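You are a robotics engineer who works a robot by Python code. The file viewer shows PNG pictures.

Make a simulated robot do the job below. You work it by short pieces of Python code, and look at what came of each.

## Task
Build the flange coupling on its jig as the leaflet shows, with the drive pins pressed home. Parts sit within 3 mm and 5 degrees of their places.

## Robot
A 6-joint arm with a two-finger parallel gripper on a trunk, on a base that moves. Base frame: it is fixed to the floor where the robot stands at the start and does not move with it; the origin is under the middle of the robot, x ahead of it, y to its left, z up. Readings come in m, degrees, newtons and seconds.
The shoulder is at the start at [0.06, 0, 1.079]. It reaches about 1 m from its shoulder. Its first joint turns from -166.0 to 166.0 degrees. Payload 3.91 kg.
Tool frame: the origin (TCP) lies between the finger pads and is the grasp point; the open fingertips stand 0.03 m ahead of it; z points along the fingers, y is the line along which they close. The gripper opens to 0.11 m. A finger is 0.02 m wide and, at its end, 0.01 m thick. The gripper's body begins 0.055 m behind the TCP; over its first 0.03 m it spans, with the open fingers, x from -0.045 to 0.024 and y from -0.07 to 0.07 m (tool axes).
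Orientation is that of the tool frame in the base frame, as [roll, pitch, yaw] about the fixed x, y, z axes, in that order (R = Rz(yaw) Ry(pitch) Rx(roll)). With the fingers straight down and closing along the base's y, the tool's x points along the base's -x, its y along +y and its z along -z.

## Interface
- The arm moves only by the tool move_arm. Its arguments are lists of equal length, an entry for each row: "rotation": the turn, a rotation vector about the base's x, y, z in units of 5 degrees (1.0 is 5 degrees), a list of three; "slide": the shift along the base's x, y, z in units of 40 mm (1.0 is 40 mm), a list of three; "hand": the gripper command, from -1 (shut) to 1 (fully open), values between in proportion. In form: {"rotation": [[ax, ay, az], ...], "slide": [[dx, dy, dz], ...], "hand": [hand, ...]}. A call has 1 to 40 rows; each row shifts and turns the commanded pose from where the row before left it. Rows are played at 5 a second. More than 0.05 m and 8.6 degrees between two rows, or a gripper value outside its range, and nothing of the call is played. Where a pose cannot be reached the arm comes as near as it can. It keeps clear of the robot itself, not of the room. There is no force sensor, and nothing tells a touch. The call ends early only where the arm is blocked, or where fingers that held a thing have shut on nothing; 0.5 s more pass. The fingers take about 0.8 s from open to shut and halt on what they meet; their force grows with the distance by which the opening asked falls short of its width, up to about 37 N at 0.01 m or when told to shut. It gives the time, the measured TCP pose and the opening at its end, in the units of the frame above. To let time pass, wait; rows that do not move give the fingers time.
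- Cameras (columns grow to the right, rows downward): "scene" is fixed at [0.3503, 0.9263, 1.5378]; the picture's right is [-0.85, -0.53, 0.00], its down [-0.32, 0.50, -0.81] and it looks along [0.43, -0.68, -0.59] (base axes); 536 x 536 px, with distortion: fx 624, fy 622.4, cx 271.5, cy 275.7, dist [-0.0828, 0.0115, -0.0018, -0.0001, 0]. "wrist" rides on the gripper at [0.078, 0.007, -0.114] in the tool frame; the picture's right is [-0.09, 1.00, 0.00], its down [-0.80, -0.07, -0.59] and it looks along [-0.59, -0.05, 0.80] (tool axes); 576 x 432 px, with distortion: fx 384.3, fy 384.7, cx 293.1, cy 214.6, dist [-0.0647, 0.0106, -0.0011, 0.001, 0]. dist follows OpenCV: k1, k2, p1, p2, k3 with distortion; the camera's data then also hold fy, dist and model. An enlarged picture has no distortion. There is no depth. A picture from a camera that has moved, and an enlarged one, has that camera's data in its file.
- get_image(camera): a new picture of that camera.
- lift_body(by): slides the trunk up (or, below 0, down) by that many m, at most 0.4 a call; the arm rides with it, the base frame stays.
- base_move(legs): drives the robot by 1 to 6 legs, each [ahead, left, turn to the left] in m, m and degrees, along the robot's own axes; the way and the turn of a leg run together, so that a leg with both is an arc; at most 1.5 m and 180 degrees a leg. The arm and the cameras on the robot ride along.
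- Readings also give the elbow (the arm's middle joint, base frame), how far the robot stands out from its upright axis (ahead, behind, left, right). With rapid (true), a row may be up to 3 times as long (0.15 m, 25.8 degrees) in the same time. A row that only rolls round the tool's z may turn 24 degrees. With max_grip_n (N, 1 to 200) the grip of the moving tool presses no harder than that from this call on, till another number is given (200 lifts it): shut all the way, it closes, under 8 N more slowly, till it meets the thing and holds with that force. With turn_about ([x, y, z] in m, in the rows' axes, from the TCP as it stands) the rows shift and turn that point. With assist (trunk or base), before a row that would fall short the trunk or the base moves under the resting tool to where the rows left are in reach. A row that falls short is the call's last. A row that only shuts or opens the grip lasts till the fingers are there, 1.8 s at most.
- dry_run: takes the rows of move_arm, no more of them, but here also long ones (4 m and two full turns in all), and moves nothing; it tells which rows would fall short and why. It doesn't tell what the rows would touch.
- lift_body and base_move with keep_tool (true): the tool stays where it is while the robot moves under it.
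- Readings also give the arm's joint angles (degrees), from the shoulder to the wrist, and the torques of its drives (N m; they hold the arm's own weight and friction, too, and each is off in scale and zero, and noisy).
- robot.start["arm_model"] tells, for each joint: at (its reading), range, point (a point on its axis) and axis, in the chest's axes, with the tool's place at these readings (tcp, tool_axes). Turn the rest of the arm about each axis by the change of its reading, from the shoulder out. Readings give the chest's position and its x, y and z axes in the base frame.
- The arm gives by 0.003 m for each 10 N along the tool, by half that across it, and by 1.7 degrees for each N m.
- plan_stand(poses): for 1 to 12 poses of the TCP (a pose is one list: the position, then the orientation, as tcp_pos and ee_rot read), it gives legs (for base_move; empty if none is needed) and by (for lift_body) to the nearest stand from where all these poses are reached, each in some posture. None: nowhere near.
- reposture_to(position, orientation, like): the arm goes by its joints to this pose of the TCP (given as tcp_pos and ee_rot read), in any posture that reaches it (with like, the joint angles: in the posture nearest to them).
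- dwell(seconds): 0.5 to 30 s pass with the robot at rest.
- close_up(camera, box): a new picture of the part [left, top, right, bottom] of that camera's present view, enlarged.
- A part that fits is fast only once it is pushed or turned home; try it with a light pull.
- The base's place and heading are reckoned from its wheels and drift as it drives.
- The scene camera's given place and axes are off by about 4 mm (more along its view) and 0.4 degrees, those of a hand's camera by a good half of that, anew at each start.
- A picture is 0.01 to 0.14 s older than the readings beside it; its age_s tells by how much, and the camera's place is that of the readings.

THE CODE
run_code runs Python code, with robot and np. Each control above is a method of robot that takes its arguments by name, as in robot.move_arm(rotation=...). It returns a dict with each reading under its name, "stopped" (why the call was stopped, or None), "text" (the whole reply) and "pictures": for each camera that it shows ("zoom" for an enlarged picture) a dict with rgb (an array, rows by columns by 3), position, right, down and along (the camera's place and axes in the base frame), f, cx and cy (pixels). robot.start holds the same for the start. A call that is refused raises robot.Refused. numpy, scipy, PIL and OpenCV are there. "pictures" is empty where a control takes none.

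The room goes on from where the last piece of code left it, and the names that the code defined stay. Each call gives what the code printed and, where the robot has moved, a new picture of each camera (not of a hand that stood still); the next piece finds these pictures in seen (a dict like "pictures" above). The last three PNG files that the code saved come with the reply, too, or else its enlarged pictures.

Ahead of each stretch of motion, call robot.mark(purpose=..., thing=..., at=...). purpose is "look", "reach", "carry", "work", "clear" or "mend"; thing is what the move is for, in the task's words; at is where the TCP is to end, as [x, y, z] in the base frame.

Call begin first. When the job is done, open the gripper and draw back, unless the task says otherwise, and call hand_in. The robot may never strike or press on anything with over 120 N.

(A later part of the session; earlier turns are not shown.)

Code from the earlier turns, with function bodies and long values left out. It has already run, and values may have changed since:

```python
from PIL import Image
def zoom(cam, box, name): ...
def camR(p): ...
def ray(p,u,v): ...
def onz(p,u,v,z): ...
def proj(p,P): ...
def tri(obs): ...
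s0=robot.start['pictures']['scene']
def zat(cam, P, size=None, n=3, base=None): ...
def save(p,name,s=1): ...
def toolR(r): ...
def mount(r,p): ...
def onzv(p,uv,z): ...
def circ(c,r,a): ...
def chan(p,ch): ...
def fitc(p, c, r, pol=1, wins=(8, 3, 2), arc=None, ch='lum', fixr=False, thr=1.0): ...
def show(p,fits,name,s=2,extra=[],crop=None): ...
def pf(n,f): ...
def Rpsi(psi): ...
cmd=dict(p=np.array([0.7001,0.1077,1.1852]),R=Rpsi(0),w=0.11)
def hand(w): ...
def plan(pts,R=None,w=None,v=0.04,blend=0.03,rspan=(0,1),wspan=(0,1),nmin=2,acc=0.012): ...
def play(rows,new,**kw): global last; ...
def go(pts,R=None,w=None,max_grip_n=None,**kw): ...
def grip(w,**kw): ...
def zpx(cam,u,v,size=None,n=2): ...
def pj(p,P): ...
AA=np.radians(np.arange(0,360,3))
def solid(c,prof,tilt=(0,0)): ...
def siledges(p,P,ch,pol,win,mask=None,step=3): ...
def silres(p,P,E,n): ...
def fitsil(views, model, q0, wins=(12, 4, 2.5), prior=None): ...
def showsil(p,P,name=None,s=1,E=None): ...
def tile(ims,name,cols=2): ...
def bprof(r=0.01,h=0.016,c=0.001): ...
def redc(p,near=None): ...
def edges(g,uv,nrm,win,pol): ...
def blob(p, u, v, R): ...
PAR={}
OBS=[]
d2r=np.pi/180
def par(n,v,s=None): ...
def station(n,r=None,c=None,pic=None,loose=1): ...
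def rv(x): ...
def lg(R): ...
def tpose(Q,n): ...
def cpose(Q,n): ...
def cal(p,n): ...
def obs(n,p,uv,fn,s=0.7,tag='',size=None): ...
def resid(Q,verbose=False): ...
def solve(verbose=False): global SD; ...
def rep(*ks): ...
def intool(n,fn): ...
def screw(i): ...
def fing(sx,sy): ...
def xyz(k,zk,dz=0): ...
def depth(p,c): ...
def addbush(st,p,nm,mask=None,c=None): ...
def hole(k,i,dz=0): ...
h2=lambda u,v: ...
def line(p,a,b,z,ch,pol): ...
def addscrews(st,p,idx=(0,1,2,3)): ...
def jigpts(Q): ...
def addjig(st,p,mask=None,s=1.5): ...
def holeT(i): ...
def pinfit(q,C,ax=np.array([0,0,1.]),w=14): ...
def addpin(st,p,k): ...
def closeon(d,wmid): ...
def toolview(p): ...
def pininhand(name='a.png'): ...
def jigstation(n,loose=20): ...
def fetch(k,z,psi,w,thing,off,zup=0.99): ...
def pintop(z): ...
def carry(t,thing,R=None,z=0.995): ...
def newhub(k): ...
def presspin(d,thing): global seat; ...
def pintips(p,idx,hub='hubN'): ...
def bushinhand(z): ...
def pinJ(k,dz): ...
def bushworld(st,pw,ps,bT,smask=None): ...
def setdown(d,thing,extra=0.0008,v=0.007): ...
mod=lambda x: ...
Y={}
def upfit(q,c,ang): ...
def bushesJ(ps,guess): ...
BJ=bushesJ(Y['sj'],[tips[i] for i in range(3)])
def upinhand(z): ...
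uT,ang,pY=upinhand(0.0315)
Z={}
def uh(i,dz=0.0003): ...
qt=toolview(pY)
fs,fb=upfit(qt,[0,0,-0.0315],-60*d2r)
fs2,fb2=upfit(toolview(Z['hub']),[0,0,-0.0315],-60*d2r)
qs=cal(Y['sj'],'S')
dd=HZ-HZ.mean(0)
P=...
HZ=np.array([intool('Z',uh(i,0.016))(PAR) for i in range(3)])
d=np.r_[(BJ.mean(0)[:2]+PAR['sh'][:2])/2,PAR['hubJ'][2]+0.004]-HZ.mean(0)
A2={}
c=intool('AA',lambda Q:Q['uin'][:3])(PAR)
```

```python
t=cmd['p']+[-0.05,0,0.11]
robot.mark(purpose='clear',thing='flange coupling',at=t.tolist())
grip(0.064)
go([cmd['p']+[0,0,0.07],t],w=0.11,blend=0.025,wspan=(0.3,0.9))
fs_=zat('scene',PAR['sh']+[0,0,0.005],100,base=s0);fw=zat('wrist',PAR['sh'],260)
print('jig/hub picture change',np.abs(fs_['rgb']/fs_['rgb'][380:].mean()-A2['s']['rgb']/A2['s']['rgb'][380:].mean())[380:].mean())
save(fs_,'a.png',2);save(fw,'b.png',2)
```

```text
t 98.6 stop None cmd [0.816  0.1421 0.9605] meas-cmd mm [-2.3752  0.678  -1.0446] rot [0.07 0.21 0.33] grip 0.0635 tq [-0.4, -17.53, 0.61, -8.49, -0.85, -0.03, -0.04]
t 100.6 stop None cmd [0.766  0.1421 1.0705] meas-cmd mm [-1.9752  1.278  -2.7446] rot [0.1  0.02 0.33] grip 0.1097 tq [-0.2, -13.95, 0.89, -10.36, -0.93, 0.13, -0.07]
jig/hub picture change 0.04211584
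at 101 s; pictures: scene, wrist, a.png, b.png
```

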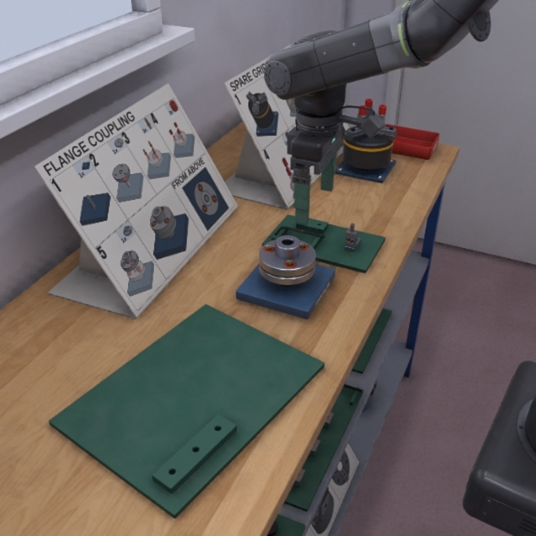

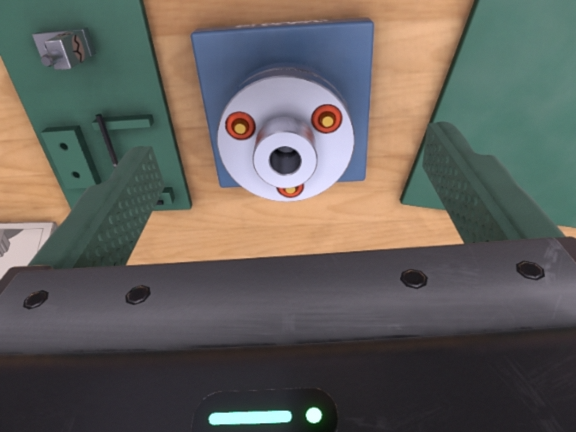

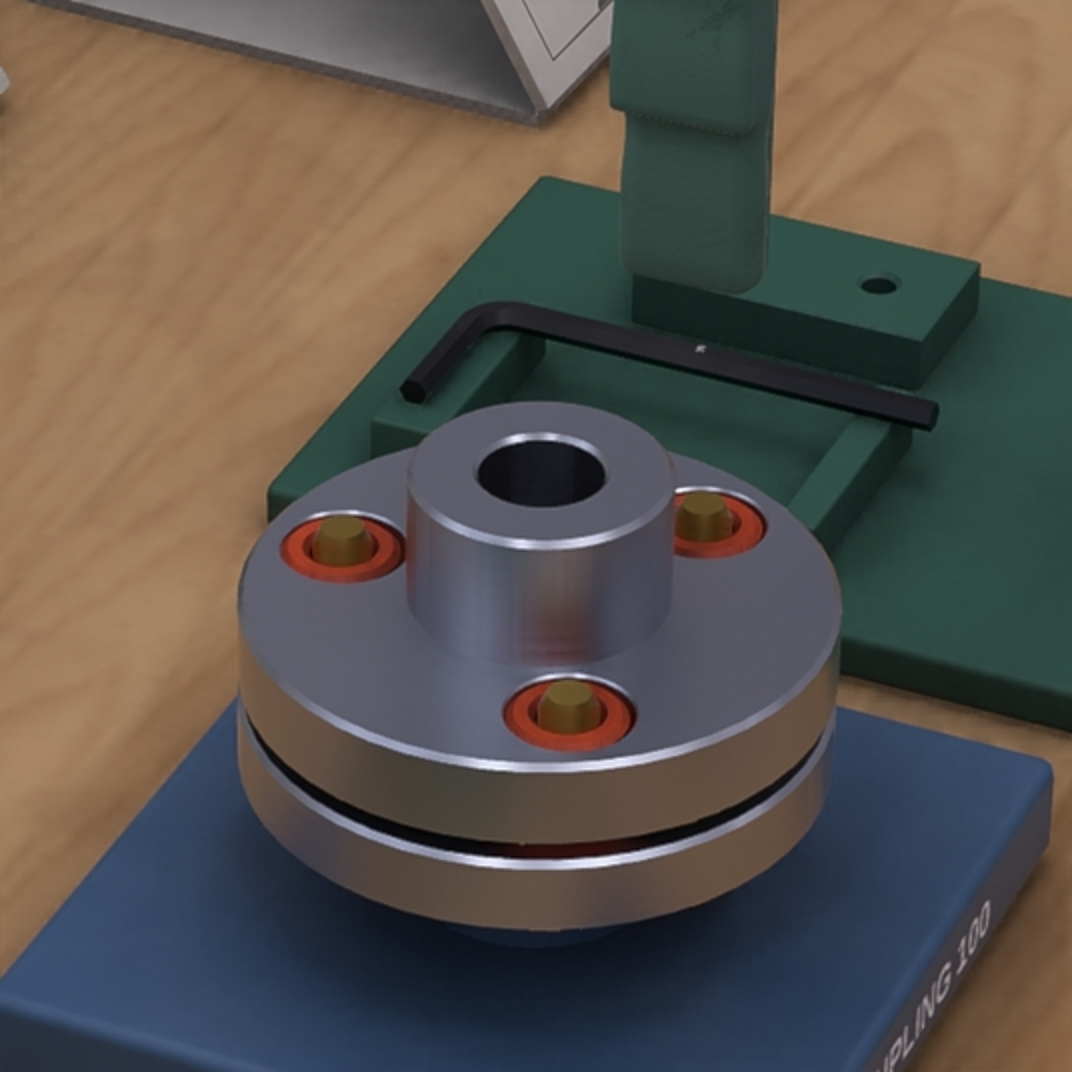

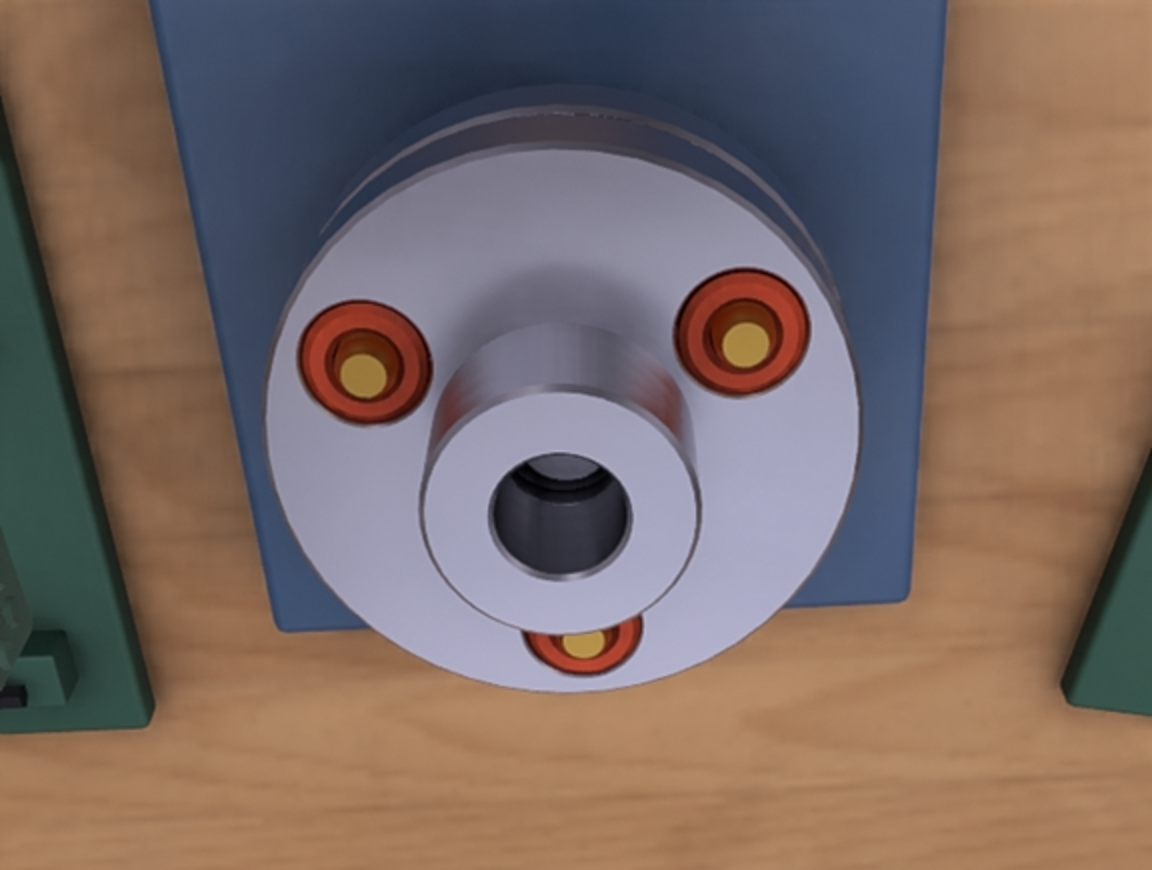

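Request:
hand_in()

```text
Handed in.
```

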